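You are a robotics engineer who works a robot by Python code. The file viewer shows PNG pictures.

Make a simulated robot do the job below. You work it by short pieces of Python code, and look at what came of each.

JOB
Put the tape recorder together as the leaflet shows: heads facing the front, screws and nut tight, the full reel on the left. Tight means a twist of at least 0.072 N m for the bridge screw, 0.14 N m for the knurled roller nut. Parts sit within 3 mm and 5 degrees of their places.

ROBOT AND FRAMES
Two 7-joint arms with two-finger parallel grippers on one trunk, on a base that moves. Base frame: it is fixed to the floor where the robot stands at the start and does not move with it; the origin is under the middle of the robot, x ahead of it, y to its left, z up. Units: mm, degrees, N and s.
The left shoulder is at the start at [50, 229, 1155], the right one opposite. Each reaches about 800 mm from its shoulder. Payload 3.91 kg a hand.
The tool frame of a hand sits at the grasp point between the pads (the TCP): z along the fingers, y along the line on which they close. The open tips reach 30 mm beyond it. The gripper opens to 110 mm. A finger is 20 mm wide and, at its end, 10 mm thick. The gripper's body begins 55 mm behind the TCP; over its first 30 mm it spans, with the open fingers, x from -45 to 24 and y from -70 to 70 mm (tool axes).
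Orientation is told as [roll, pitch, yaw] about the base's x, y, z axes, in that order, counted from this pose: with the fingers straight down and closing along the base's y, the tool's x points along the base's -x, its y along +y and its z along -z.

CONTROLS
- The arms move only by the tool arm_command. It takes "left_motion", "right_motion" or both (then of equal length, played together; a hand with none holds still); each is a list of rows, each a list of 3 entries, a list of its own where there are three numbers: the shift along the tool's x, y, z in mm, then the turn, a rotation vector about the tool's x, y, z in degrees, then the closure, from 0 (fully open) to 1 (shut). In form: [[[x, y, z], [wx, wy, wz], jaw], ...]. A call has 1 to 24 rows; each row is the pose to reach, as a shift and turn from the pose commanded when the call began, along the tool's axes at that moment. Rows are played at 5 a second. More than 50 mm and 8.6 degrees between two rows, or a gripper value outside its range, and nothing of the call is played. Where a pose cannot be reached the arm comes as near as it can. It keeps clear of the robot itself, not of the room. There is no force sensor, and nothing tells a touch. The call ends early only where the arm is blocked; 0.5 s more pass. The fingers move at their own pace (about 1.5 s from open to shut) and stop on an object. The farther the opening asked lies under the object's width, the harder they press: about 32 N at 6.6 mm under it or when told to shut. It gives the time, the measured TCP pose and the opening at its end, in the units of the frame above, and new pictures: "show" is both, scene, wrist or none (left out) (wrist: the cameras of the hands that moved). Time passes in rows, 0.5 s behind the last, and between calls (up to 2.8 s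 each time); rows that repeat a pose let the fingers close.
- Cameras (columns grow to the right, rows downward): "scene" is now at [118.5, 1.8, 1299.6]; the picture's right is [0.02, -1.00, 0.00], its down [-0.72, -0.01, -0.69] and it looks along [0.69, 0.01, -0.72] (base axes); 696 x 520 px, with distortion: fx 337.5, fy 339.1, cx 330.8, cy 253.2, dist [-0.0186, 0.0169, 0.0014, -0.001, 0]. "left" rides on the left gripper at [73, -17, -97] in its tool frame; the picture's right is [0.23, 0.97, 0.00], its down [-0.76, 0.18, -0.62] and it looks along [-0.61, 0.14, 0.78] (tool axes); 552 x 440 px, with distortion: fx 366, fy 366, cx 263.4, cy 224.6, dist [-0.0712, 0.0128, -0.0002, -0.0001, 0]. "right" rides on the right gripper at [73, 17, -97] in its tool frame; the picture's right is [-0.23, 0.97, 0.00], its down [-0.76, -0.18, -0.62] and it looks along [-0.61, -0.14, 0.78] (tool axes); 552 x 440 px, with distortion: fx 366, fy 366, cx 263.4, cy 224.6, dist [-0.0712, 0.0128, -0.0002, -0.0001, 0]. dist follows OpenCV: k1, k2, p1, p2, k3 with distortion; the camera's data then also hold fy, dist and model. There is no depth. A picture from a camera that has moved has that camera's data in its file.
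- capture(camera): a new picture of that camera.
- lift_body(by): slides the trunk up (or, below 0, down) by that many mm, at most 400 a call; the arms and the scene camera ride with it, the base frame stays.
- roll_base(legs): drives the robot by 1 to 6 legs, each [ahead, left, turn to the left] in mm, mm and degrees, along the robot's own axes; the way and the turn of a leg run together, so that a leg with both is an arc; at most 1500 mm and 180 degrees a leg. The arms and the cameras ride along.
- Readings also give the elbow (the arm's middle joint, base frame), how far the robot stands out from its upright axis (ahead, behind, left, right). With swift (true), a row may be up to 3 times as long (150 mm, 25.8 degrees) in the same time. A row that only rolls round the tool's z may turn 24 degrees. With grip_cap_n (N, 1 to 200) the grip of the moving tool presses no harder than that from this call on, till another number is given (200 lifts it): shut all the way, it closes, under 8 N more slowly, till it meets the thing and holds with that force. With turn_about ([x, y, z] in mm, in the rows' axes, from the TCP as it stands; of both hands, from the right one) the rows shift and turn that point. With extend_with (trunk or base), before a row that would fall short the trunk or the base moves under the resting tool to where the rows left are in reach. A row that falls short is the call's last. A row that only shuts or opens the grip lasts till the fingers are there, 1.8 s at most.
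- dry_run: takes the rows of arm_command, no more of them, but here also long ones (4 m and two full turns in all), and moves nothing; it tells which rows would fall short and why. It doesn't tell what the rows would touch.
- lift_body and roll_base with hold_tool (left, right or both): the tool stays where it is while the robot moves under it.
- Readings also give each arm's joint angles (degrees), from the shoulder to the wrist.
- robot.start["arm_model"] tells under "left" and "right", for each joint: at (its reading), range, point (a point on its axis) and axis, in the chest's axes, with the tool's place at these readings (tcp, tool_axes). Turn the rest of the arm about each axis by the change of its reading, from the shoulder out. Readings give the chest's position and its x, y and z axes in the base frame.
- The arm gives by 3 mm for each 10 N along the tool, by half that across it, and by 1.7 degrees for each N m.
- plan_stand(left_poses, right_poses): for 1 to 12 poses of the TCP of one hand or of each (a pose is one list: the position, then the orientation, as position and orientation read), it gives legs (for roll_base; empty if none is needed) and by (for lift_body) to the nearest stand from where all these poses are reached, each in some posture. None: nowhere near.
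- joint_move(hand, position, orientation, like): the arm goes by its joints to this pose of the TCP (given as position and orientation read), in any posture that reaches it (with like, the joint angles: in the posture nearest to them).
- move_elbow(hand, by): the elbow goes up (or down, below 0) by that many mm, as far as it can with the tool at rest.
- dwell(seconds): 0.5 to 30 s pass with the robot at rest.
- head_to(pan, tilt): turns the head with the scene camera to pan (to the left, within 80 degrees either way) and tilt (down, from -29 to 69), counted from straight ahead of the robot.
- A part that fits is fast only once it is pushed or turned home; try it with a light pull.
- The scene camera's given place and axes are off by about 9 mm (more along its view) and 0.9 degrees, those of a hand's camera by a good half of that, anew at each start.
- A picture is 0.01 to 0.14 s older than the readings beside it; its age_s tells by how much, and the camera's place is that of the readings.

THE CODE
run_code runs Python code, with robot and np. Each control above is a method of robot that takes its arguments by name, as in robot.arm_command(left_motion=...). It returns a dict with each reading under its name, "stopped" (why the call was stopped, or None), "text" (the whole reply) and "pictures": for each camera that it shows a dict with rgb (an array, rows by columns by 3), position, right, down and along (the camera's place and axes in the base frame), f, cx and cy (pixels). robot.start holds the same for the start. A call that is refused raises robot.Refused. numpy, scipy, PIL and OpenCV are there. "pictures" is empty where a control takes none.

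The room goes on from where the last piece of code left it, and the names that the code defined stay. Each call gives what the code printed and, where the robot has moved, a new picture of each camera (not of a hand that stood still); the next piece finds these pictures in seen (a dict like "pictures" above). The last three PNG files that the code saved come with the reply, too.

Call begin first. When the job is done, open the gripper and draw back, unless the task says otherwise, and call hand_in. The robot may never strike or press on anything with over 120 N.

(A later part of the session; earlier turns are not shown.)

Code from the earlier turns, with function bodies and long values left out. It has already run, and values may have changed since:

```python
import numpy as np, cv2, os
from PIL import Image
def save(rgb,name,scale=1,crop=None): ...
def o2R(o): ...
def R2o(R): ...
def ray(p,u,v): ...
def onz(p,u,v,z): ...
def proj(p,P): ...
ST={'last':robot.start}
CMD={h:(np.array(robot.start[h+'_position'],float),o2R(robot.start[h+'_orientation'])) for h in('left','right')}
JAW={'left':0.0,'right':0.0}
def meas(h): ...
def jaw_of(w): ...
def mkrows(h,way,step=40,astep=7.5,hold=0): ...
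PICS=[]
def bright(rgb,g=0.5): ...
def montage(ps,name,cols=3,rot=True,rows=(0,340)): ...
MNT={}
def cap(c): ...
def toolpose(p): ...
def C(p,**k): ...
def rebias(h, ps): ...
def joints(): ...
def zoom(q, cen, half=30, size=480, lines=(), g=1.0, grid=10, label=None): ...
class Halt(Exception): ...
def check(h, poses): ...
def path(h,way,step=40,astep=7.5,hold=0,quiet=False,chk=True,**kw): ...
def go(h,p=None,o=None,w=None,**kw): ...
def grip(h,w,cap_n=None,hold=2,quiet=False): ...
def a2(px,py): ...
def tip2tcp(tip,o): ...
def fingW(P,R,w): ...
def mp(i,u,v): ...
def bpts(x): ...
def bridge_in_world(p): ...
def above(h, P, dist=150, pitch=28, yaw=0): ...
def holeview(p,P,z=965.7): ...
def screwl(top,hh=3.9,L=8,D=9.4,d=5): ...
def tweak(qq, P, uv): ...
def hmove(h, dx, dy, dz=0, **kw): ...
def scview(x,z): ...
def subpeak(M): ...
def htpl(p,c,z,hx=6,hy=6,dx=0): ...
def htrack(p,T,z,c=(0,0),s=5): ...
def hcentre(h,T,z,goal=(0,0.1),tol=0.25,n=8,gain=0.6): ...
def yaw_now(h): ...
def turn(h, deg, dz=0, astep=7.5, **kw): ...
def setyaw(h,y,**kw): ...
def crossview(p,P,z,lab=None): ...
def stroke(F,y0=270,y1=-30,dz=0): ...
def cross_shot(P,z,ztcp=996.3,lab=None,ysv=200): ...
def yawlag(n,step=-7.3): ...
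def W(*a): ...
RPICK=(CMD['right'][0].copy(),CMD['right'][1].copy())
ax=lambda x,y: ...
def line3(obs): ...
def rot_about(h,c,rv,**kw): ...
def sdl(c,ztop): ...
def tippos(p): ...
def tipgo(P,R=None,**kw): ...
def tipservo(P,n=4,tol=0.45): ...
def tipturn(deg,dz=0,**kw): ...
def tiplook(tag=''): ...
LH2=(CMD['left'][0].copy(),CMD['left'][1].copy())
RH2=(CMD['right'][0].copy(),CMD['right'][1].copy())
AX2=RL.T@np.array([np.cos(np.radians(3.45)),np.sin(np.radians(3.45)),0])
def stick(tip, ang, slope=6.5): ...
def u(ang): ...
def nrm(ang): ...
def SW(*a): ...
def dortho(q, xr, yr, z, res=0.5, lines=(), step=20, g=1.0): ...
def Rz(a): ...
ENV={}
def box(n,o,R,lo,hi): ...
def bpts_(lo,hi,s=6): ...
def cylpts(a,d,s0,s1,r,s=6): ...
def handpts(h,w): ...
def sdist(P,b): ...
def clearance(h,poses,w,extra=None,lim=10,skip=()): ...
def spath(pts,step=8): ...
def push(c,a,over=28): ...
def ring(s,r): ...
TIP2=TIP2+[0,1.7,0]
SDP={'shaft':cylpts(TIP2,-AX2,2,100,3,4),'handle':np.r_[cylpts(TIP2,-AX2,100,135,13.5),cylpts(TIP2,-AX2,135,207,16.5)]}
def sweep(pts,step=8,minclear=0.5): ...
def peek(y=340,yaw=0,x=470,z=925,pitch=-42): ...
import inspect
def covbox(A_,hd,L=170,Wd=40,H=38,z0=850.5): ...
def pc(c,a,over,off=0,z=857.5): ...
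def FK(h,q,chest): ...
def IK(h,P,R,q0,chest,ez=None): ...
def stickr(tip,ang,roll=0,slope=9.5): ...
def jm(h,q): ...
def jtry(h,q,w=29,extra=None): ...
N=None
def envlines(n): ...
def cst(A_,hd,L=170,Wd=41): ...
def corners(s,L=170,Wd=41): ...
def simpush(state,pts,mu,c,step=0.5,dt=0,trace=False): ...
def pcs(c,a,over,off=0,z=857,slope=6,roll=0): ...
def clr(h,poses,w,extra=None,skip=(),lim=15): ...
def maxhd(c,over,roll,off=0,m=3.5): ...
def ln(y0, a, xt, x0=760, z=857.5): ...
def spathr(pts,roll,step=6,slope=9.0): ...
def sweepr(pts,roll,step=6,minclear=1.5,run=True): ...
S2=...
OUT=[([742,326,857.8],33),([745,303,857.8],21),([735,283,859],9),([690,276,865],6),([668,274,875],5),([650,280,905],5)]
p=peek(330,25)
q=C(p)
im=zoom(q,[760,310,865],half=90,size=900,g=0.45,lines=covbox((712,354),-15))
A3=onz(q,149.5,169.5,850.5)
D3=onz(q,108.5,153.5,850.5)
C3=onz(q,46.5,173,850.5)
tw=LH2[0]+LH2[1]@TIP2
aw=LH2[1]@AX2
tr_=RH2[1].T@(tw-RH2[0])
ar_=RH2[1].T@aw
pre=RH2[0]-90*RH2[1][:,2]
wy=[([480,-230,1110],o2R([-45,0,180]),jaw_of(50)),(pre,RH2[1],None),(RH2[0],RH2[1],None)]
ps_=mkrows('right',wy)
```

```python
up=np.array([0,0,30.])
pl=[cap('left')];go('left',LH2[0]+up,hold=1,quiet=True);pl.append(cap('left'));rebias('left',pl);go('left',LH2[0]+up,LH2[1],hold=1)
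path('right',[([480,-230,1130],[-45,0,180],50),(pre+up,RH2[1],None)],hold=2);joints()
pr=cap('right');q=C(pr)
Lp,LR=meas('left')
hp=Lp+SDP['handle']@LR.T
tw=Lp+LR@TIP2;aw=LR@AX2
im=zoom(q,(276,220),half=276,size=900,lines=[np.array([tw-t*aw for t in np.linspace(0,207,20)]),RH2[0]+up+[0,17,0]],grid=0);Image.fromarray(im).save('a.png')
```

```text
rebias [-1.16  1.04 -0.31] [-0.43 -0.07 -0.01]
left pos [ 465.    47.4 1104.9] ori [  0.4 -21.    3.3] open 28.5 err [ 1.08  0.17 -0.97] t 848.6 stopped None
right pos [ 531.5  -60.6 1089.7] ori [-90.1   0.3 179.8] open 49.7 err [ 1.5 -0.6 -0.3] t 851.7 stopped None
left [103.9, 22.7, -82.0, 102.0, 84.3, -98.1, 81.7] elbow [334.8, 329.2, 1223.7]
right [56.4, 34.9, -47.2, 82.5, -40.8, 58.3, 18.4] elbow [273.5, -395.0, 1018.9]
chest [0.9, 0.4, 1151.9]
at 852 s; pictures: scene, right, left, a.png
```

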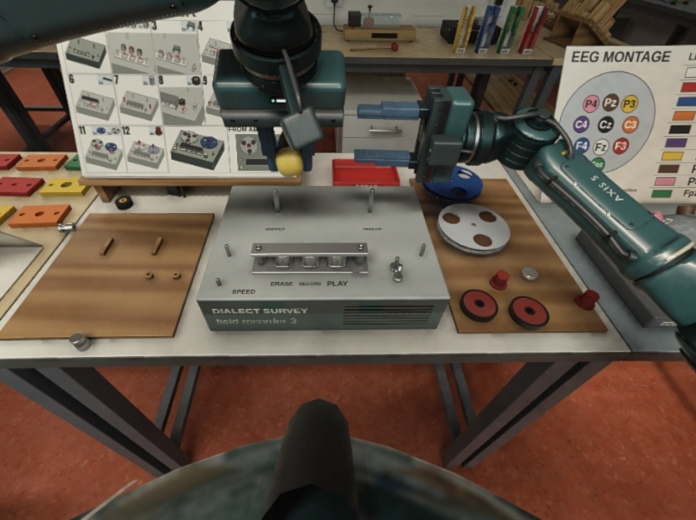

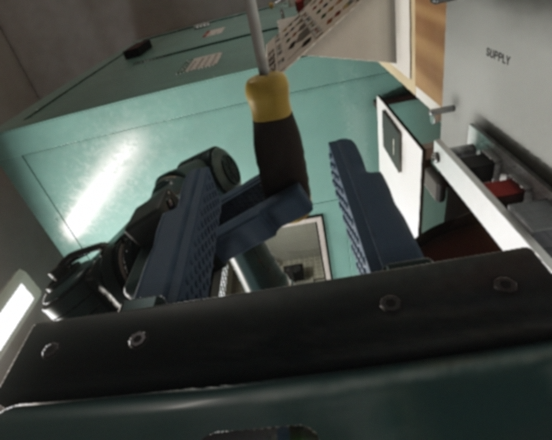

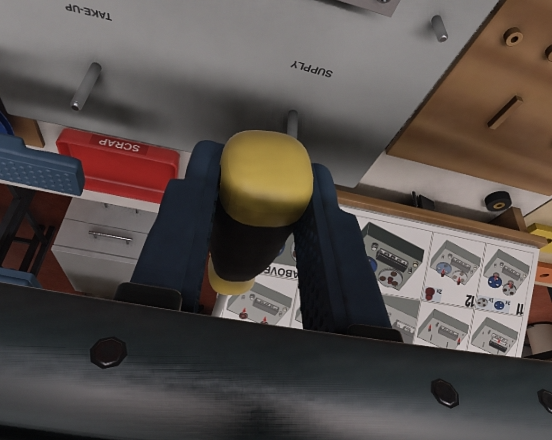

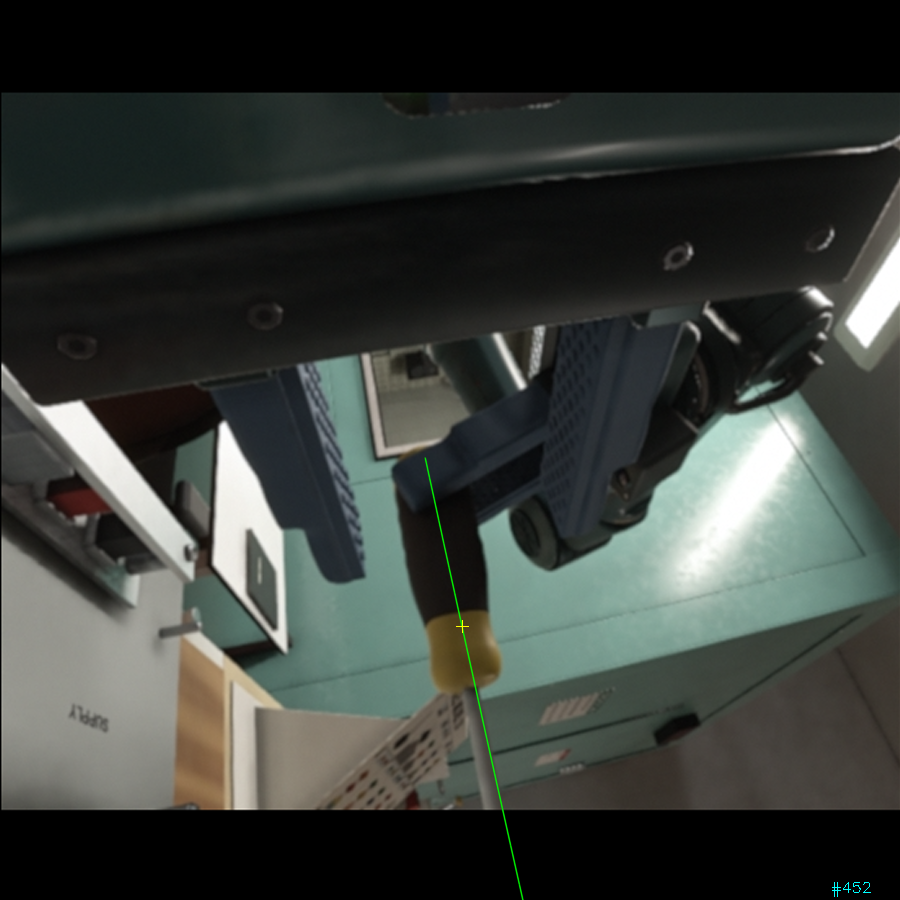

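```python
CMD['right']=(CMD['right'][0]+[1.0,-0.3,0],CMD['right'][1])
go('right',RH2[0]+up+[0,2,0],RH2[1],step=15,hold=1)
grip('right',0,200,hold=2)
pr=cap('right');print('right opening',pr['open'])
assert 20<pr['open']<34
grip('left',55,hold=2)
go('left',CMD['left'][0]-45*CMD['left'][1][:,2],step=15,quiet=True)
go('left',[420,230,1130],[0,-21,3],hold=1)
pr2=cap('right');print(pr2['open']);montage([pr,pr2],'a.png',cols=2,rows=(0,440))
```

```text
right pos [ 528.4   30.7 1089.2] ori [-90.    0.3 179.8] open 49.7 err [-1.6 -1.3 -0.8] t 853.7 stopped None
right pos [ 528.5   31.  1089.6] ori [-90.    0.4 179.8] open 26.9 err [-1.5 -1.  -0.4] t 854.8 stopped None
right opening 26.9
left pos [ 465.3   47.5 1105.1] ori [  0.4 -21.    3.5] open 55.6 err [ 1.38  0.27 -0.77] t 856.0 stopped None
left pos [ 421.   228.6 1129.6] ori [  0.3 -21.    2.7] open 55.6 err [ 1.  -1.4 -0.4] t 858.6 stopped None
26.9
at 859 s; pictures: scene, right, left, a.png
```

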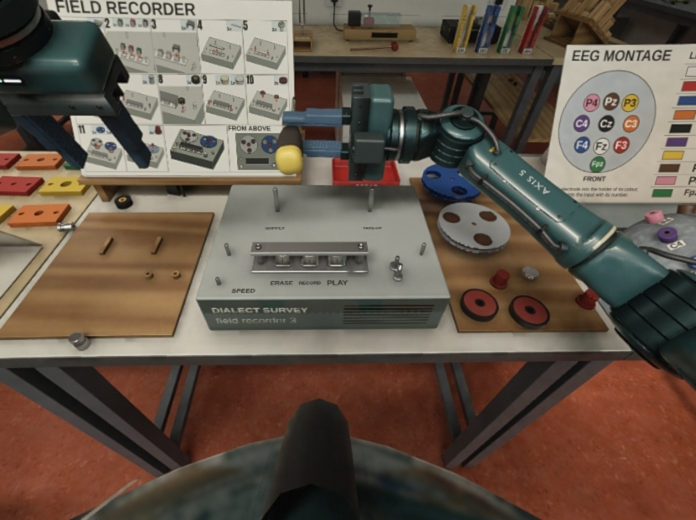

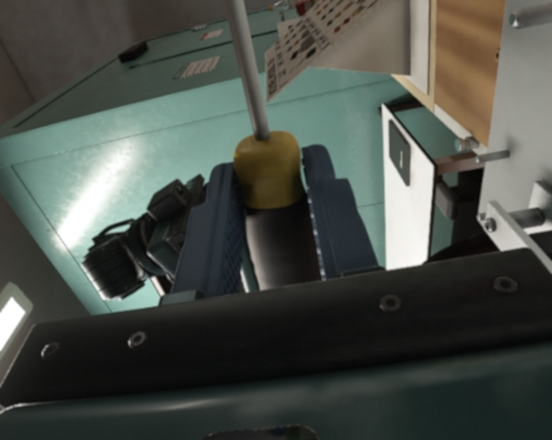

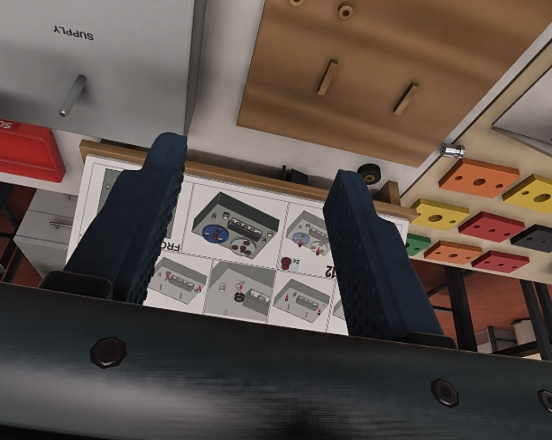

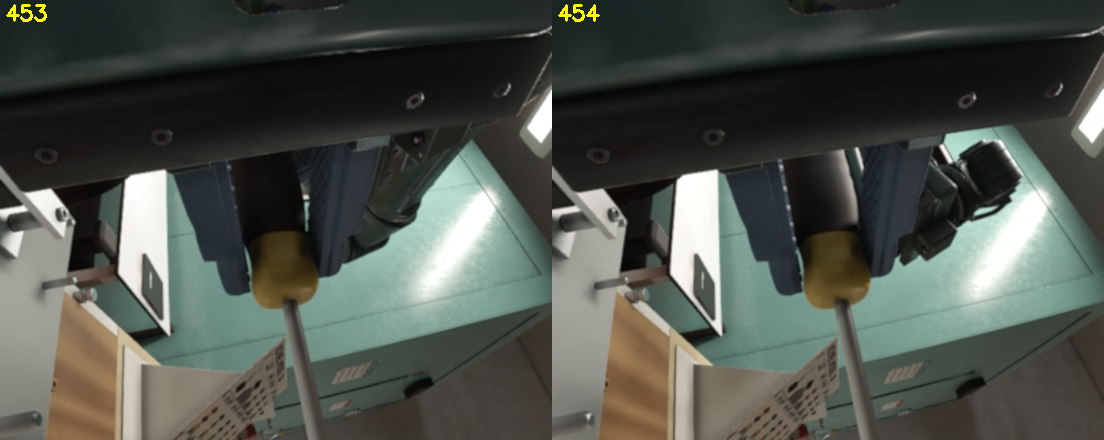

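```python
path('right',[(pre+up+[0,0,20],RH2[1],None),([470,-230,1150],[-45,0,180],None),([440,-300,1130],[0,0,180],None)],hold=1)
print({k:(np.round(ENV[k][0]),ENV[k][2],ENV[k][3]) for k in ('railL','railR','hold1','hold2','guide1')})
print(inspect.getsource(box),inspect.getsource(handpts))
M3=(A3+D3)/2;HD=-14.2
def covgrasp(pitch,ov,zt,hd=HD,M=M3):
    R=o2R([0,90-pitch,180+hd]);tip=np.r_[M[:2]+ov*u(hd)[:2],zt];return tip-30*R[:,2],R
for ov in (18,22,26):
    best=[]
    for pitch in range(20,40,2):
        for zt in np.arange(860,870,1.):
            c_=clr('left',[(*covgrasp(pitch,ov,zt),0)],56,lim=8);best.append((c_[0],pitch,zt,c_[1]))
    print(ov,sorted(best,key=lambda t:-t[0])[:3])
```

```text
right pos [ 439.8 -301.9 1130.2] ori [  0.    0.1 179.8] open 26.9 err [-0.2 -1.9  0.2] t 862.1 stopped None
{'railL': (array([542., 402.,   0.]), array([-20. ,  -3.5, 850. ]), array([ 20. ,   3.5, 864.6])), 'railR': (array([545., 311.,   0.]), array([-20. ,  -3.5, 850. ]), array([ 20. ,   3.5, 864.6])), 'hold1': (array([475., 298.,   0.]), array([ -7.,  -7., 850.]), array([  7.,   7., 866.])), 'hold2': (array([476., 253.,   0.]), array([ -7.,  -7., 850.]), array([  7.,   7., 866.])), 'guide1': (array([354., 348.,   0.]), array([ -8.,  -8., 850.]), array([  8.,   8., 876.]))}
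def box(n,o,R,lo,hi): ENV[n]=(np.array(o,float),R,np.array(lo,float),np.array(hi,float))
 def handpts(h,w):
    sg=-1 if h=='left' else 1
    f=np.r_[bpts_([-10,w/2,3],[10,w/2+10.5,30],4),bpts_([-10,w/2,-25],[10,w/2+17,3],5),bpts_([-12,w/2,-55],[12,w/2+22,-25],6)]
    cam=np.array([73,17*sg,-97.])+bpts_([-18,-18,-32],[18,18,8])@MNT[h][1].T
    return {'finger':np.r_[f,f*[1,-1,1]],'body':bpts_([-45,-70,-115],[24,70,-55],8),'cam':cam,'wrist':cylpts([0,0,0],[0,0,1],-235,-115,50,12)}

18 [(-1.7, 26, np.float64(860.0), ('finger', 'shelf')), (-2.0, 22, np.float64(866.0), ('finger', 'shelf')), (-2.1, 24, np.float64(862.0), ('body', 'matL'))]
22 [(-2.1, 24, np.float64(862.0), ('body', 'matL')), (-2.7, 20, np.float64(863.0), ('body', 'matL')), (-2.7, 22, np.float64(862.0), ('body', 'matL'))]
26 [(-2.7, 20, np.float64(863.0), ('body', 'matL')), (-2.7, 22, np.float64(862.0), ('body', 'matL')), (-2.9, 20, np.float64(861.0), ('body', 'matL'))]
at 862 s; pictures: scene, right
```

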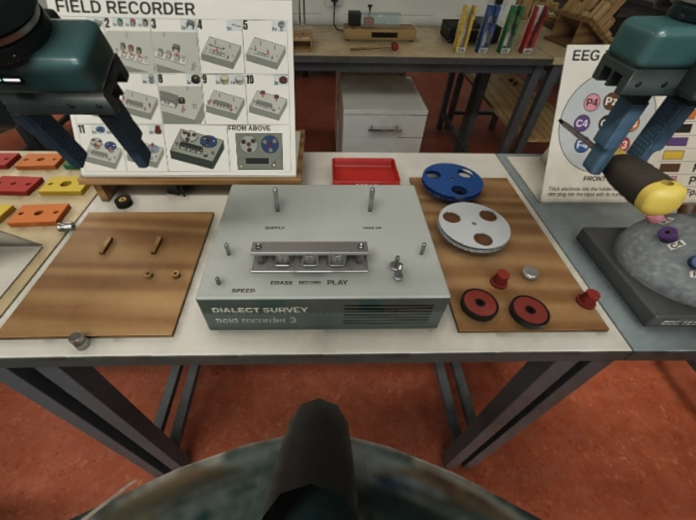

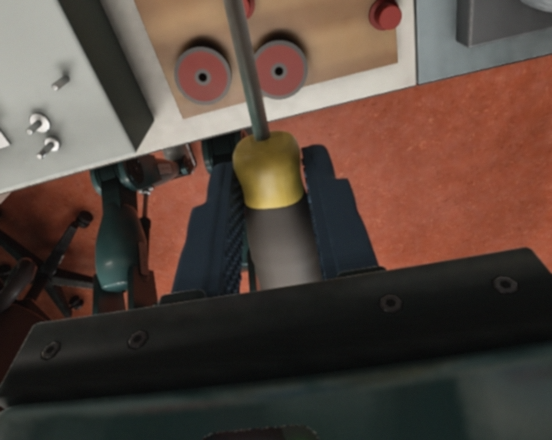

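```python
for hd in (-14,-7):
  for ov in (8,11,14):
    best=[]
    for pitch in range(24,46,2):
        for zt in np.arange(860,868,1.):
            c_=clr('left',[(*covgrasp(pitch,ov,zt,hd),0)],54,lim=8);best.append((c_[0],pitch,float(zt),c_[1]))
    print(hd,ov,sorted(best,key=lambda t:-t[0])[:2])
P,R=covgrasp(30,11,863);ch=np.array([0,0,1130.])
for q0 in ([85,60,-90,90,60,-70,-120],[85,60,-90,90,-100,70,60]):
    for ez in (950,1000,1060,1120):
        q_,e,el=IK('left',P,R,q0,ch,ez);print(np.round(q_),round(e,1),np.round(el))
```

```text
-14 8 [(0.3, 26, 862.0, ('finger', 'shelf')), (0.3, 26, 863.0, ('finger', 'shelf'))]
-14 11 [(-0.0, 26, 861.0, ('finger', 'shelf')), (-0.7, 28, 860.0, ('finger', 'shelf'))]
-14 14 [(-0.3, 26, 861.0, ('finger', 'shelf')), (-0.8, 26, 860.0, ('body', 'matL'))]
-7 8 [(2.0, 26, 863.0, ('finger', 'shelf')), (1.9, 24, 866.0, ('body', 'matL'))]
-7 11 [(1.2, 26, 862.0, ('body', 'matL')), (1.1, 28, 861.0, ('finger', 'shelf'))]
-7 14 [(1.2, 26, 862.0, ('body', 'matL')), (0.6, 26, 863.0, ('finger', 'shelf'))]
[  42.   35.  -28.   67.   54.  -38. -192.] 0.0 [237. 400. 950.]
[  53.   45.  -55.   67.   63.  -27. -179.] 0.0 [ 242.  436. 1000.]
[  71.   49.  -88.   67.   69.  -14. -163.] 0.0 [ 257.  449. 1060.]
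[  90.   45. -124.   67.    9.   -3.  -82.] 0.0 [ 281.  437. 1120.]
[  42.   35.  -28.   67. -126.   38.  -12.] 0.0 [237. 400. 950.]
[  53.   45.  -55.   67. -117.   27.    1.] 0.0 [ 242.  436. 1000.]
[  71.   49.  -88.   67. -111.   14.   17.] 0.0 [ 257.  450. 1060.]
[  90.   45. -124.   67. -171.    3.   98.] 0.0 [ 281.  437. 1120.]
at 862 s; pictures: none, as the robot has not moved
```

```python
box('roller',[675,428,0],np.eye(3),[-16,-16,850],[16,16,865])
sc=cap('scene');so=np.array(sc['position']);al=np.array(sc['along'])
# tool y along the view, fingers toward the picture's right
Pv=so+al*300+np.array([0,-55,0]);yv=al/np.linalg.norm(al)
zv=np.array([0,-1.,0]);zv-=yv*(zv@yv);zv/=np.linalg.norm(zv);opts=[]
for s_ in (1,-1):
    Rv=np.c_[np.cross(s_*yv,zv),s_*yv,zv];ps_=mkrows('left',[(Pv,Rv,None)]);print(np.round(Pv),np.round(R2o(Rv)),check('left',ps_),clr('left',ps_,56,lim=40));opts.append(Rv)
```

```text
[ 327.  -49. 1078.] [-89. -44.   0.] (True, 'every row is in reach') (40, None)
[ 327.  -49. 1078.] [ 89.  44. 180.] (True, 'every row is in reach') (40, None)
at 862 s; pictures: scene
```

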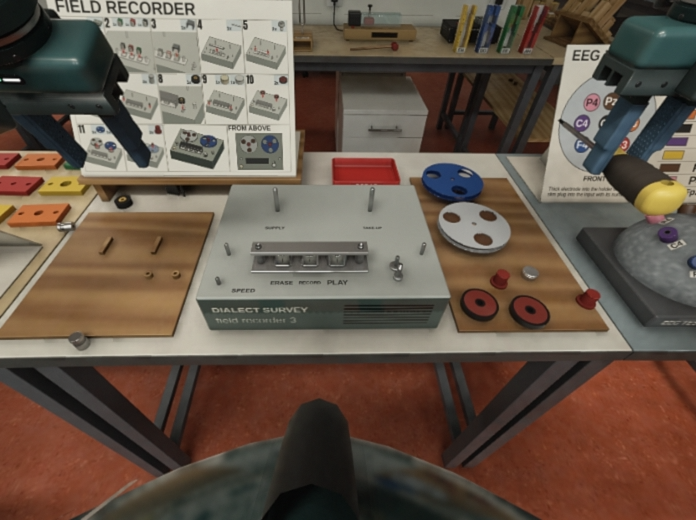

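```python
go('left',Pv,opts[0],w=54,hold=2);joints()
sc=cap('scene');q=C(sc);P,R=meas('left')
def tl(pts): return P+np.array(pts,float)@R.T
Ls=[tl([[-10,-27,30],[10,-27,30],[10,-27,-55],[-10,-27,-55],[-10,-27,30]]),tl([[-45,-70,-55],[24,-70,-55],[24,-70,-115],[-45,-70,-115],[-45,-70,-55]]),tl([[-45,70,-55],[24,70,-55],[24,70,-115],[-45,70,-115],[-45,70,-55]])]
im=zoom(q,P+R@np.array([0,0,-70]),half=150,size=1100,g=0.6,lines=Ls);Image.fromarray(im).save('a.png')
```

```text
left pos [ 327.6  -50.8 1077. ] ori [-88.5 -43.9  -0.6] open 54.0 err [ 0.97 -1.76 -0.69] t 865.2 stopped None
left [56.0, 42.8, -68.7, 129.2, 106.3, -17.1, 9.8] elbow [251.5, 424.3, 1024.1]
right [103.8, 57.1, -77.1, 98.3, -78.3, 112.7, 44.7] elbow [229.6, -479.8, 1199.8]
chest [0.5, -0.5, 1151.0]
at 865 s; pictures: scene, left, a.png
```

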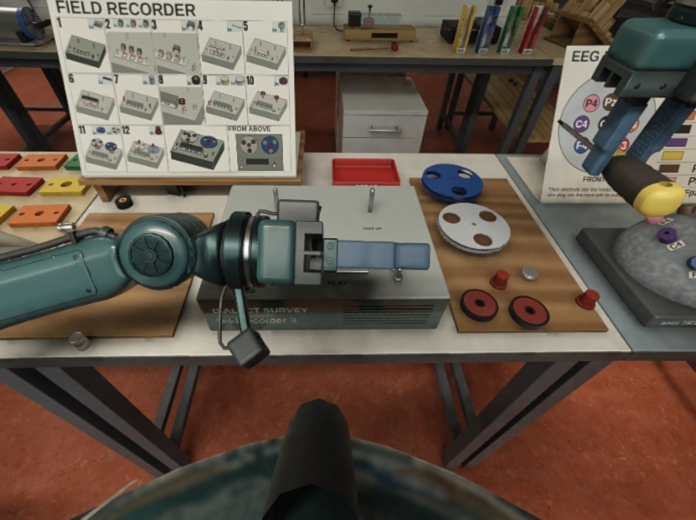

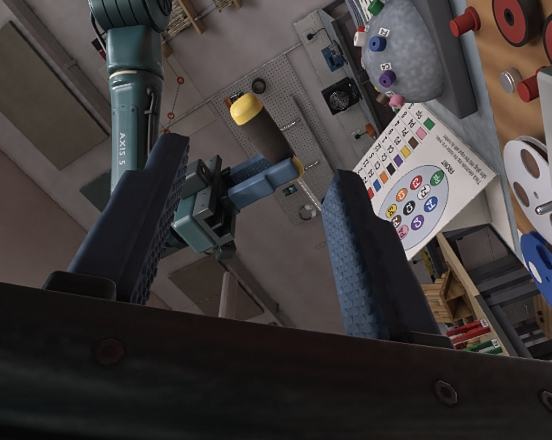

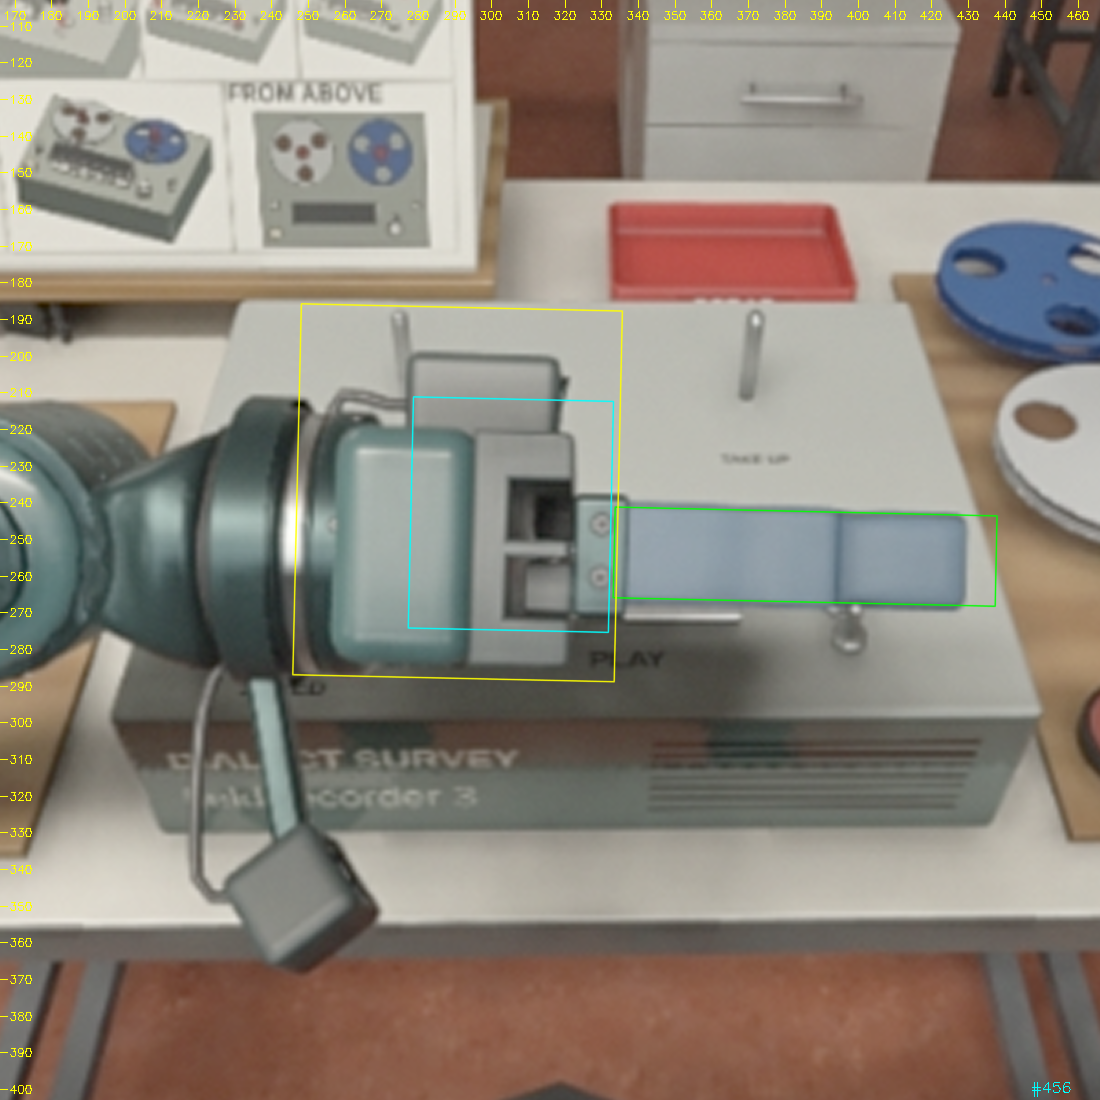

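```python
def handpts(h,w):
    sg=-1 if h=='left' else 1
    f=np.r_[bpts_([-10,w/2,3],[10,w/2+10.5,30],4),bpts_([-10.5,w/2,-25],[10.5,w/2+17,3],5),bpts_([-11,w/2,-45],[11,w/2+22,-25],6),bpts_([-13,w/2,-57],[13,w/2+24,-45],6)]
    cam=np.array([73,17*sg,-97.])+bpts_([-18,-18,-32],[18,18,8])@MNT[h][1].T
    return {'finger':np.r_[f,f*[1,-1,1]],'body':np.r_[bpts_([-24,-70,-115],[24,70,-55],8),bpts_([-45,-45,-100],[-24,45,-57],7)],'cam':cam,'wrist':cylpts([0,0,0],[0,0,1],-235,-115,42,12)}
ch=np.array(ST['last']['chest position'])
for q_ in ([70,50,-72,112,106,-17,10],[75,55,-72,98,106,-17,10]):
    P,R,el=FK('left',q_,ch);print(np.round(P),np.round(R[:,2],2),np.round(el))
for q_ in ([70,50,-72,112,N,N,N],[75,55,-72,98,N,N,N],[N,N,N,N,65,N,N],[N,N,N,N,25,N,N],[N,N,N,N,N,20,N],[N,N,N,N,-20,N,N],[N,N,N,N,-60,N,N],[N,N,N,N,-100,N,N],[N,N,N,N,-120,30,0]):
    if not jtry('left',q_,54): break
```

```text
[ 496.   34. 1089.] [ 0.39 -0.91 -0.14] [ 254.  454. 1084.]
[ 602.  151. 1110.] [ 0.66 -0.73 -0.15] [ 239.  472. 1107.]
to [ 70.   50.  -72.  112.  106.3 -17.1   9.8] [ 496.   34. 1089.] [-76. -52.  12.] clearance (mm, step of 8): [(('body', 'bridge'), (44.5, 3))]
Traceback (most recent call last):
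  File "code156", line 10, in <module>
    if not jtry('left',q_,54): break
           ~~~~^^^^^^^^^^^^^^
  File "code131", line 5, in jtry
    if res: raise Halt('near')
            ^^^^^^^^^^^^^^^^^^
Halt: near
at 865 s; pictures: none, as the robot has not moved
```

```python
def jtry(h,q,w=29,extra=None,lim=25):
    q0=np.array(ST['last'][h+'_joint angles']);ch=np.array(ST['last']['chest position']);q=np.array([a if b is None else b for a,b in zip(q0,q)],float)
    ps_=[(*FK(h,q0+(q-q0)*t,ch)[:2],0) for t in np.linspace(0,1,8)]
    c_=clr(h,ps_,w,extra,lim=60)
    if c_[0]<lim: raise Halt('near %s'%(c_,))
    try: jm(h,q);return True
    except robot.Refused as e: print('refused',q,e);return False
for q_ in ([76,50,-72,112,N,N,N],[82,60,-72,100,N,N,N],[N,N,N,N,65,N,N],[N,N,N,N,25,N,N],[N,N,N,N,N,20,N],[N,N,N,N,-20,N,N],[N,N,N,N,-60,N,N],[N,N,N,N,-100,N,N],[N,N,N,N,-120,30,0]):
    if not jtry('left',q_,54): break
```

```text
jm None [85.2, 51.1, -83.5, 111.8, 121.3, -11.4, -1.5] [ 499.   33. 1134.] [-79. -58.  14.] open 54.0
jm None [81.5, 60.2, -72.0, 100.0, 123.6, -11.4, -4.3] [ 594.  184. 1199.] [-94. -59.  48.] open 54.0
jm None [81.5, 60.3, -72.2, 99.9, 65.7, -11.2, -5.0] [ 618.  212. 1195.] [  91.  -63. -125.] open 54.0
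jm None [82.5, 60.3, -73.0, 99.9, 25.5, -11.3, -4.8] [ 628.  229. 1212.] [  96.  -24. -121.] open 54.0
jm None [82.1, 60.0, -72.6, 99.7, 25.3, 20.2, -4.8] [ 558.  167. 1257.] [ 111.  -16. -154.] open 54.0
jm None [84.3, 60.1, -75.3, 99.5, -15.8, 20.0, -8.3] [ 564.  156. 1208.] [  95.   25. -146.] open 54.0
jm None [84.4, 60.5, -76.9, 100.0, -58.2, 18.5, -10.2] [ 587.  175. 1168.] [  72.   66. -155.] open 54.0
jm None [89.3, 60.8, -81.8, 99.7, -97.3, 17.4, -10.8] [ 613.  208. 1159.] [-63.  68.  80.] open 54.0
jm None [90.0, 60.8, -82.7, 99.3, -118.9, 29.4, -0.7] [ 630.  248. 1131.] [-58.  53.  93.] open 54.0
at 879 s; pictures: scene, left
```

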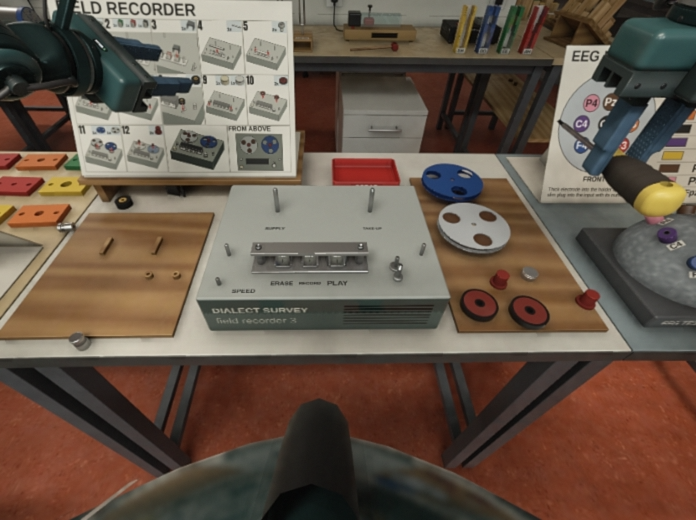

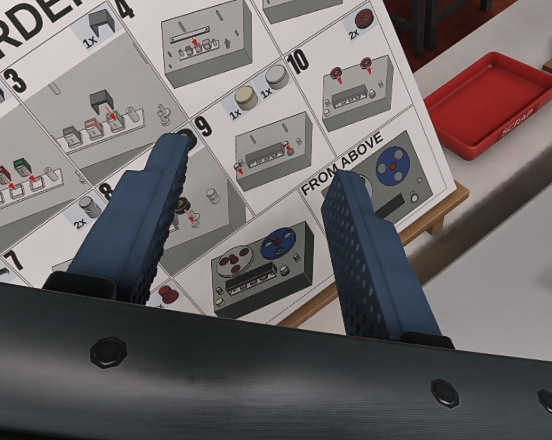

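```python
for hd in (-14,-9):
  for ov in (10,14,18):
    best=[]
    for pitch in range(22,36,2):
        for zt in np.arange(860,868,0.5):
            c_=clr('left',[(*covgrasp(pitch,ov,zt,hd),0)],52,lim=8);best.append((c_[0],pitch,float(zt),c_[1]))
    print(hd,ov,sorted(best,key=lambda t:-t[0])[:2])
Pg,Rg=covgrasp(26,12,862,-10)
hv=np.r_[u(-12)[:2],0]
wy=[([590,330,1040],Rg,None),(Pg-55*hv+[0,0,45],Rg,None),(Pg-55*hv+[0,0,14],Rg,None)]
ps_=mkrows('left',wy);print(clr('left',ps_,54,lim=20))
path('left',wy,hold=2);joints()
p=cap('left');q=C(p)
def covl(A_,hd): return covbox(A_,hd,Wd=41)
im=zoom(q,[705,333,870],half=110,size=900,g=0.45,lines=covl(A3,-14.2)+[envlines('shelf')[36:48]]);Image.fromarray(im[::-1,::-1]).save('a.png')
```

```text
-14 10 [(1.1, 26, 861.0, ('body', 'matL')), (0.8, 26, 861.5, ('finger', 'shelf'))]
-14 14 [(0.1, 26, 860.0, ('body', 'matL')), (-0.0, 24, 863.5, ('finger', 'shelf'))]
-14 18 [(-0.8, 24, 862.5, ('body', 'matL')), (-0.8, 26, 860.0, ('finger', 'shelf'))]
-9 10 [(2.1, 26, 862.0, ('body', 'matL')), (2.0, 26, 862.5, ('finger', 'shelf'))]
-9 14 [(1.1, 26, 861.0, ('body', 'matL')), (0.8, 26, 861.5, ('finger', 'shelf'))]
-9 18 [(0.2, 24, 863.5, ('body', 'matL')), (0.1, 26, 860.0, ('body', 'matL'))]
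(6.1, ('finger', 'shelf'))
left pos [639.8 348.1 890.5] ori [ -0.1  64.  170.3] open 54.0 err [-1.68  0.32  1.35] t 881.5 stopped None
left [55.4, 58.4, -72.8, 84.4, -155.5, 18.9, 54.5] elbow [202.1, 481.5, 1053.6]
right [104.2, 57.0, -77.4, 98.1, -78.1, 112.7, 44.6] elbow [227.4, -477.3, 1199.6]
chest [-0.2, -0.3, 1148.0]
at 881 s; pictures: scene, left, a.png
```

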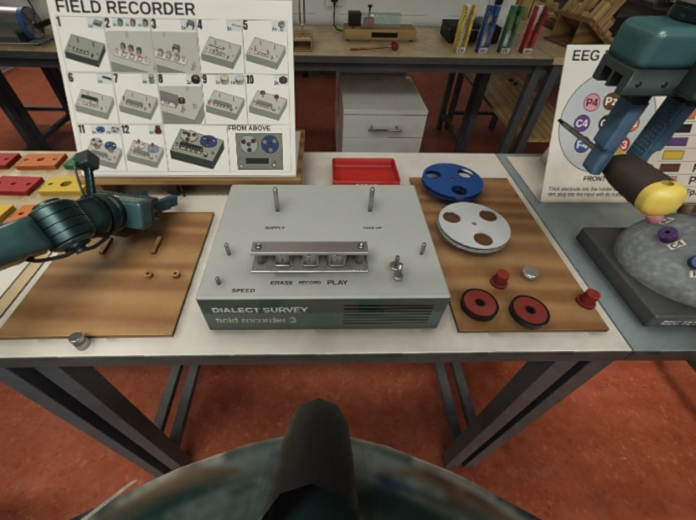

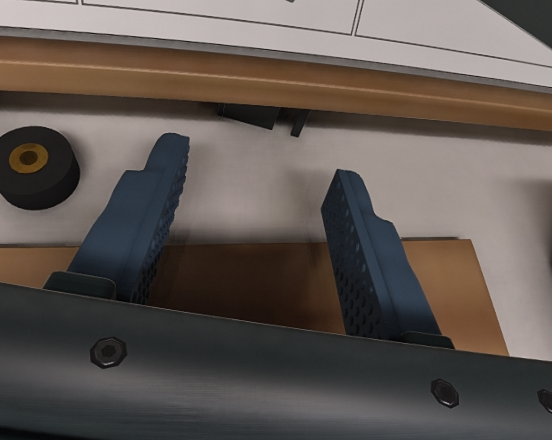

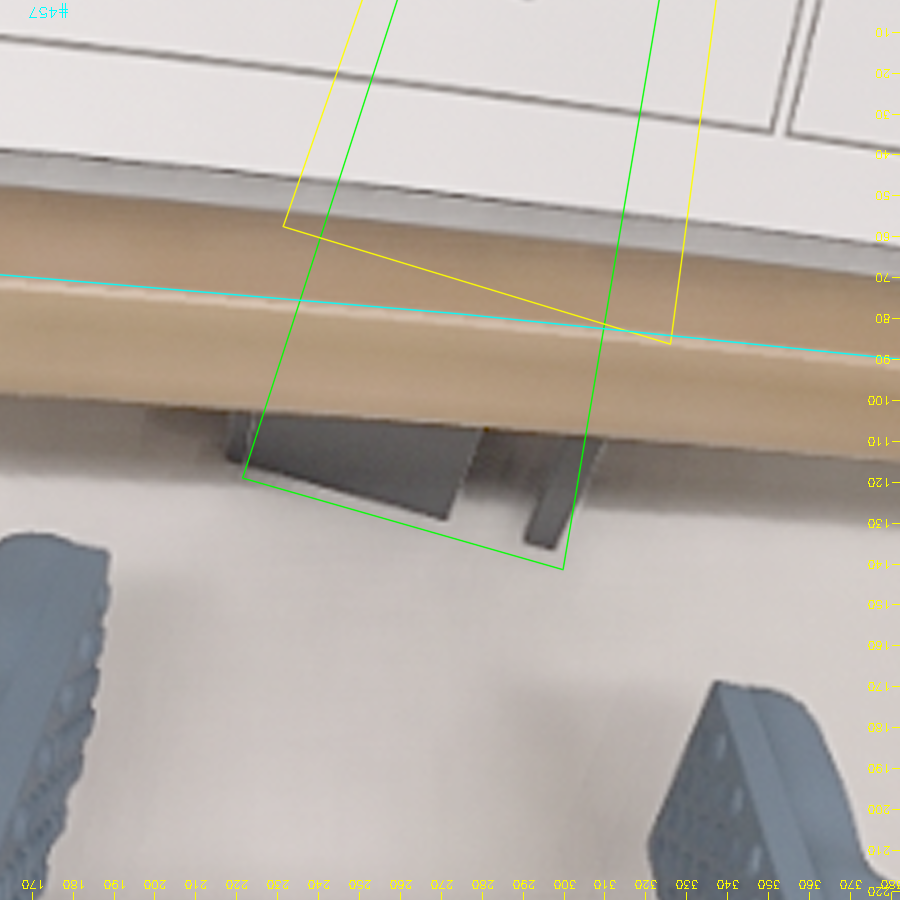

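```python
P0_=CMD['left'][0].copy();ps_=[p]
for d in ([-3,0,2],[0,2,0],[-20,0,22],[0,0,0]):
    go('left',P0_+d,hold=1,quiet=True,chk=False);ps_.append(cap('left'))
print([np.round(toolpose(k)[0]-k['cmd'][0],1) for k in ps_])
rebias('left',ps_)
print(onz(q,218.5,115,850.5),onz(q,298,136.5,850.5),onz(q,271.5,129,850.5))
o_,d_=ray(q,262,106.5);xs=678.5+(504.8-333)*0.0341;print('shelf front x',xs,'underside',o_+d_*(xs-o_[0])/d_[0]);o_,d_=ray(q,262,81);print('top',o_+d_*(xs-o_[0])/d_[0])
ims=[zoom(C(k),[700,333,870],half=70,size=560,g=0.45)[::-1,::-1] for k in (ps_[3],ps_[4])];Image.fromarray(np.hstack(ims)).save('a.png')
print([proj(C(k),[700,333,870]).round() for k in (ps_[3],ps_[4])]);joints()
```

```text
[array([-1.8, -0.3,  1.1]), array([-1.5,  0.1,  2.8]), array([-1.5,  0.1,  1.6]), array([-2.6,  0.3,  0.7]), array([-3.4,  0.1, -0. ])]
rebias [-2.14  0.03  1.23] [ 0.07 -0.08  0.46]
[717.33 355.29 850.5 ] [707.9  314.71 850.5 ] [711.26 328.44 850.5 ]
shelf front x 684.35838 underside [684.36 344.17 894.54]
top [684.36 346.64 906.49]
[array([262., 117.]), array([274., 116.])]
left [51.2, 57.5, -67.0, 84.2, -152.9, 19.5, 48.9] elbow [194.4, 480.9, 1042.1]
right [104.1, 57.1, -77.5, 98.3, -78.2, 112.5, 44.6] elbow [226.1, -479.7, 1199.9]
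chest [-1.6, 0.1, 1152.0]
at 884 s; pictures: scene, a.png
```

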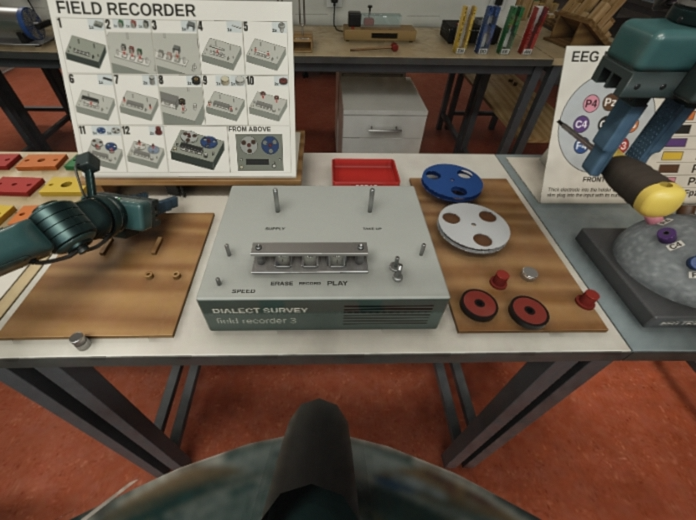

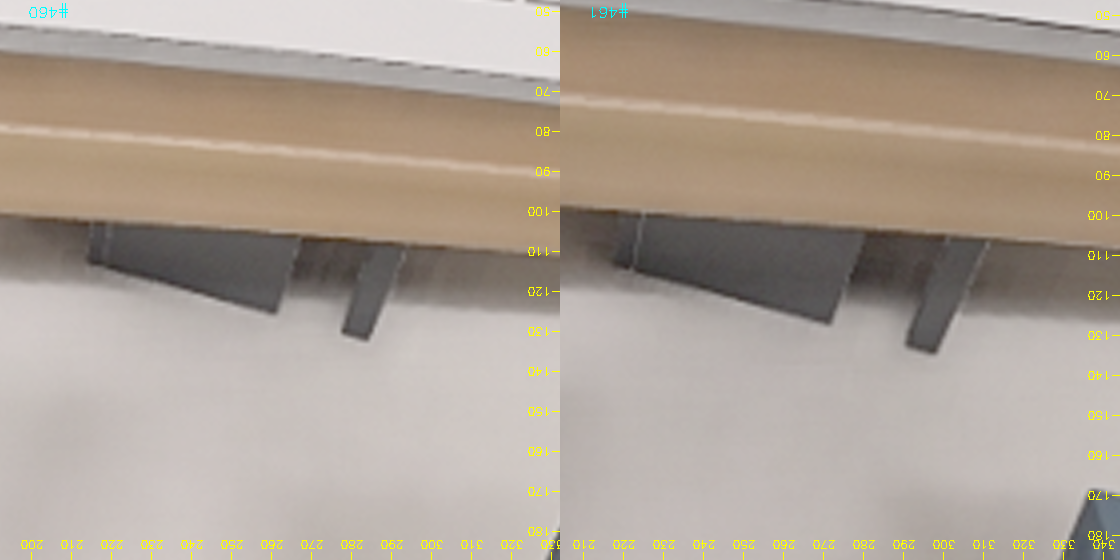

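```python
o_,R_,lo_,hi_=ENV['shelf'];lo_=lo_.copy();hi_=hi_.copy();lo_[0]=-3.9;lo_[2]=899;hi_[2]=911;ENV['shelf']=(o_,R_,lo_,hi_)
M4=np.array([712.6,335.0,850.5])
for hd in (-6,-2):
  for ov in (8,10,12):
    best=[]
    for pitch in range(24,31,1):
        for zt in np.arange(860,865,0.5):
            c_=clr('left',[(*covgrasp(pitch,ov,zt,hd,M4),0)],52,lim=8);best.append((c_[0],pitch,float(zt),c_[1]))
    print(hd,ov,sorted(best,key=lambda t:-t[0])[:2])
Pg,Rg=covgrasp(27,10,861.2,-4,M4);print(Pg)
hv=np.r_[u(-4)[:2],0]
wy=[(Pg-50*hv+[0,0,13],Rg,jaw_of(52)),(Pg-30*hv+[0,0,5],Rg,None),(Pg-15*hv+[0,0,2],Rg,None),(Pg,Rg,None)]
ps_=mkrows('left',wy,step=5);clearance('left',ps_,52,lim=5);print(check('left',ps_))
```

```text
-6 8 [(1.9, 25, 863.5, ('body', 'matL')), (1.8, 25, 864.0, ('finger', 'shelf'))]
-6 10 [(1.3, 26, 861.5, ('finger', 'shelf')), (1.1, 26, 861.0, ('body', 'matL'))]
-6 12 [(1.3, 26, 861.5, ('finger', 'shelf')), (1.1, 26, 861.0, ('body', 'matL'))]
-2 8 [(2.6, 26, 862.5, ('body', 'matL')), (2.2, 27, 862.0, ('finger', 'shelf'))]
-2 10 [(2.5, 26, 862.5, ('finger', 'shelf')), (2.2, 27, 862.0, ('finger', 'shelf'))]
-2 12 [(1.6, 25, 863.5, ('finger', 'shelf')), (1.6, 25, 864.0, ('finger', 'shelf'))]
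[695.91 336.17 874.82]
clearance (mm, step of 16): [(('finger', 'shelf'), (0.9, 15)), (('finger', 'table'), (1.8, 15)), (('body', 'matL'), (3.0, 15))]
(True, 'every row is in reach')
at 884 s; pictures: scene
```

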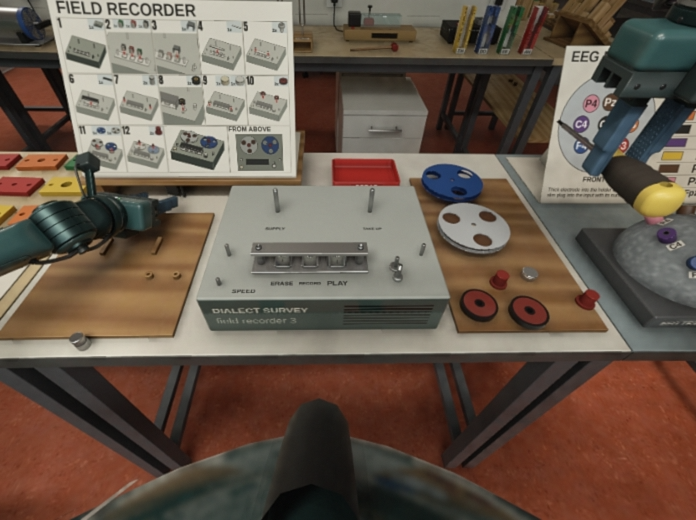

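```python
Pg,Rg=covgrasp(26.5,10,862.3,-1,M4);print(Pg)
hv=np.r_[u(-1)[:2],0]
path('left',[(Pg-50*hv+[0,0,13],Rg,53),(Pg-32*hv+[0,0,6],Rg,None)],step=6,hold=2)
pa_=cap('left')
go('left',Pg-16*hv+[0,0,2.5],step=5,hold=2);pb_=cap('left');joints()
q=C(pb_);print(q['position'])
save(bright(pb_['rgb'],0.5),'a.png',2)
```

```text
[695.75 335.29 875.69]
left pos [664.4 337.7 880.5] ori [  0.2  63.5 178.9] open 53.0 err [ 0.64  1.85 -1.19] t 886.0 stopped None
left pos [679.8 337.4 877.7] ori [  0.2  63.5 178.9] open 53.0 err [ 0.04  1.83 -0.49] t 887.5 stopped None
left [50.3, 46.2, -60.7, 74.6, -161.1, 27.6, 52.8] elbow [230.7, 440.8, 1011.6]
right [104.0, 57.1, -77.5, 98.3, -78.2, 112.5, 44.6] elbow [226.1, -479.7, 1199.9]
chest [-1.2, 0.1, 1152.0]
[629.29 352.9  982.12]
at 888 s; pictures: scene, left, a.png
```

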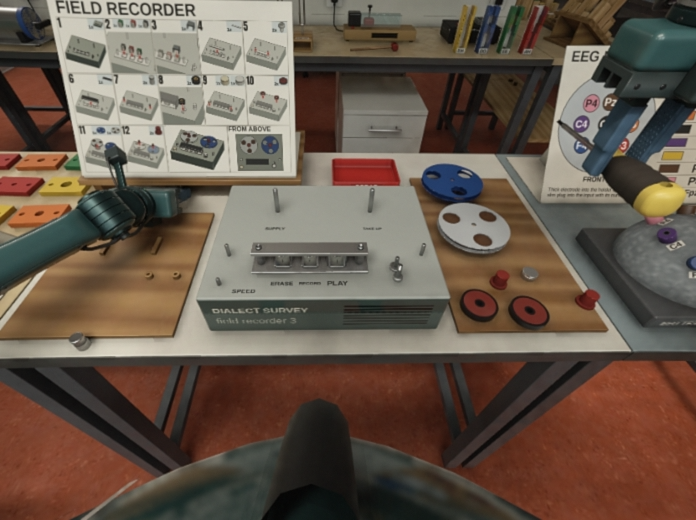

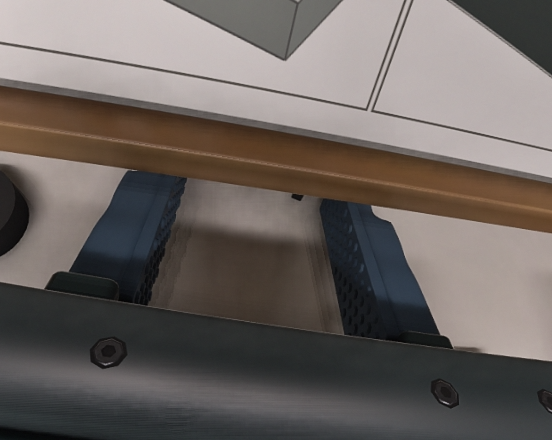

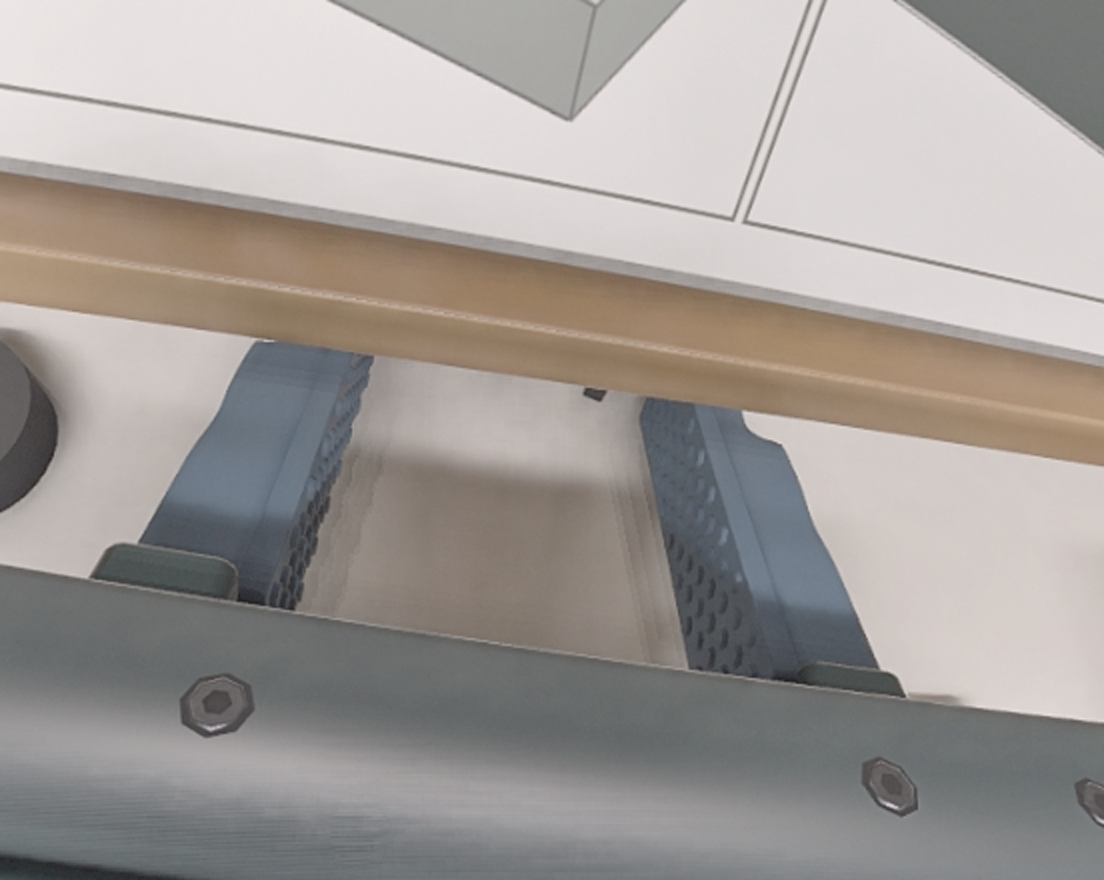

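```python
def edge_row(p,col,r0,r1):
    g=p['rgb'][r0:r1,col-2:col+3].astype(float).mean(1);s=g[:,0]-g[:,2];d=s[:-2]-s[2:];i=d.argmax()
    w=np.clip(d[max(i-2,0):i+3],0,None);return r0+1+(np.arange(max(i-2,0),max(i-2,0)+len(w))@w)/w.sum()
rs=[]
for k in [PICS[457],PICS[460],PICS[461],pa_,pb_]:
    q=C(k);u0,v0=proj(q,[682,290,899]);col=int(u0);v=edge_row(k,col,int(v0)-14,int(v0)+14);o_,d_=ray(q,col,v)
    # to the shelf's frame
    a=ENV['shelf'][1].T@(o_-ENV['shelf'][0]);b=ENV['shelf'][1].T@d_;rs.append((a[[0,2]],b[[0,2]]/np.linalg.norm(b[[0,2]])));print(k['id'],col,round(v,1),np.round(a),np.round(b,2),'x at z=899:',round(a[0]+b[0]*(899-a[2])/b[2],1))
Am=sum(np.eye(2)-np.outer(d,d) for o,d in rs);bm=sum((np.eye(2)-np.outer(d,d))@o for o,d in rs);print('edge',np.linalg.solve(Am,bm))
q=C(pb_);L=onz(q,301,200.5,850.5);print('leg corner',L,'in tool',toolpose(pb_)[1].T@(L-toolpose(pb_)[0]))
```

```text
457 402 116.1 [ -91. -132.  994.] [ 0.58 -0.54 -0.61] x at z=899: -2.0
460 368 113.3 [-112. -131. 1015.] [ 0.61 -0.47 -0.64] x at z=899: -2.6
461 403 113.1 [ -93. -131.  993.] [ 0.58 -0.54 -0.61] x at z=899: -3.0
462 419 174.7 [ -69. -149.  984.] [ 0.52 -0.52 -0.68] x at z=899: -3.8
463 427 213.1 [ -54. -150.  982.] [ 0.43 -0.55 -0.71] x at z=899: -3.2
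edge [ -5.06 901.55]
leg corner [706.82 314.93 850.5 ] in tool [-12.4   21.29  37.14]
at 888 s; pictures: none, as the robot has not moved
```

```python
CMD['left']=(CMD['left'][0]+[0.3,1.6,-0.6],CMD['left'][1])
go('left',Pg-7*hv+[0,0,0.6],step=4,hold=1,chk=True)
go('left',Pg,step=3,hold=2,chk=False)
grip('left',0,14,hold=6)
p=cap('left');print(p['open']);joints()
```

```text
left pos [689.6 335.6 876.7] ori [  0.2  63.5 178.9] open 53.0 err [0.84 0.18 0.41] t 888.5 stopped None
left pos [696.6 334.9 876.7] ori [  0.2  63.5 178.9] open 53.0 err [ 0.85 -0.39  1.01] t 889.6 stopped None
left pos [696.6 334.9 876.6] ori [  0.   63.4 178.7] open 42.1 err [ 0.85 -0.39  0.91] t 892.0 stopped None
42.1
left [52.6, 43.3, -61.8, 69.4, -159.0, 26.0, 50.3] elbow [242.8, 430.8, 1014.9]
right [104.0, 57.1, -77.5, 98.3, -78.2, 112.5, 44.6] elbow [226.1, -479.7, 1199.9]
chest [-1.3, 0.1, 1152.0]
at 892 s; pictures: scene, left
```

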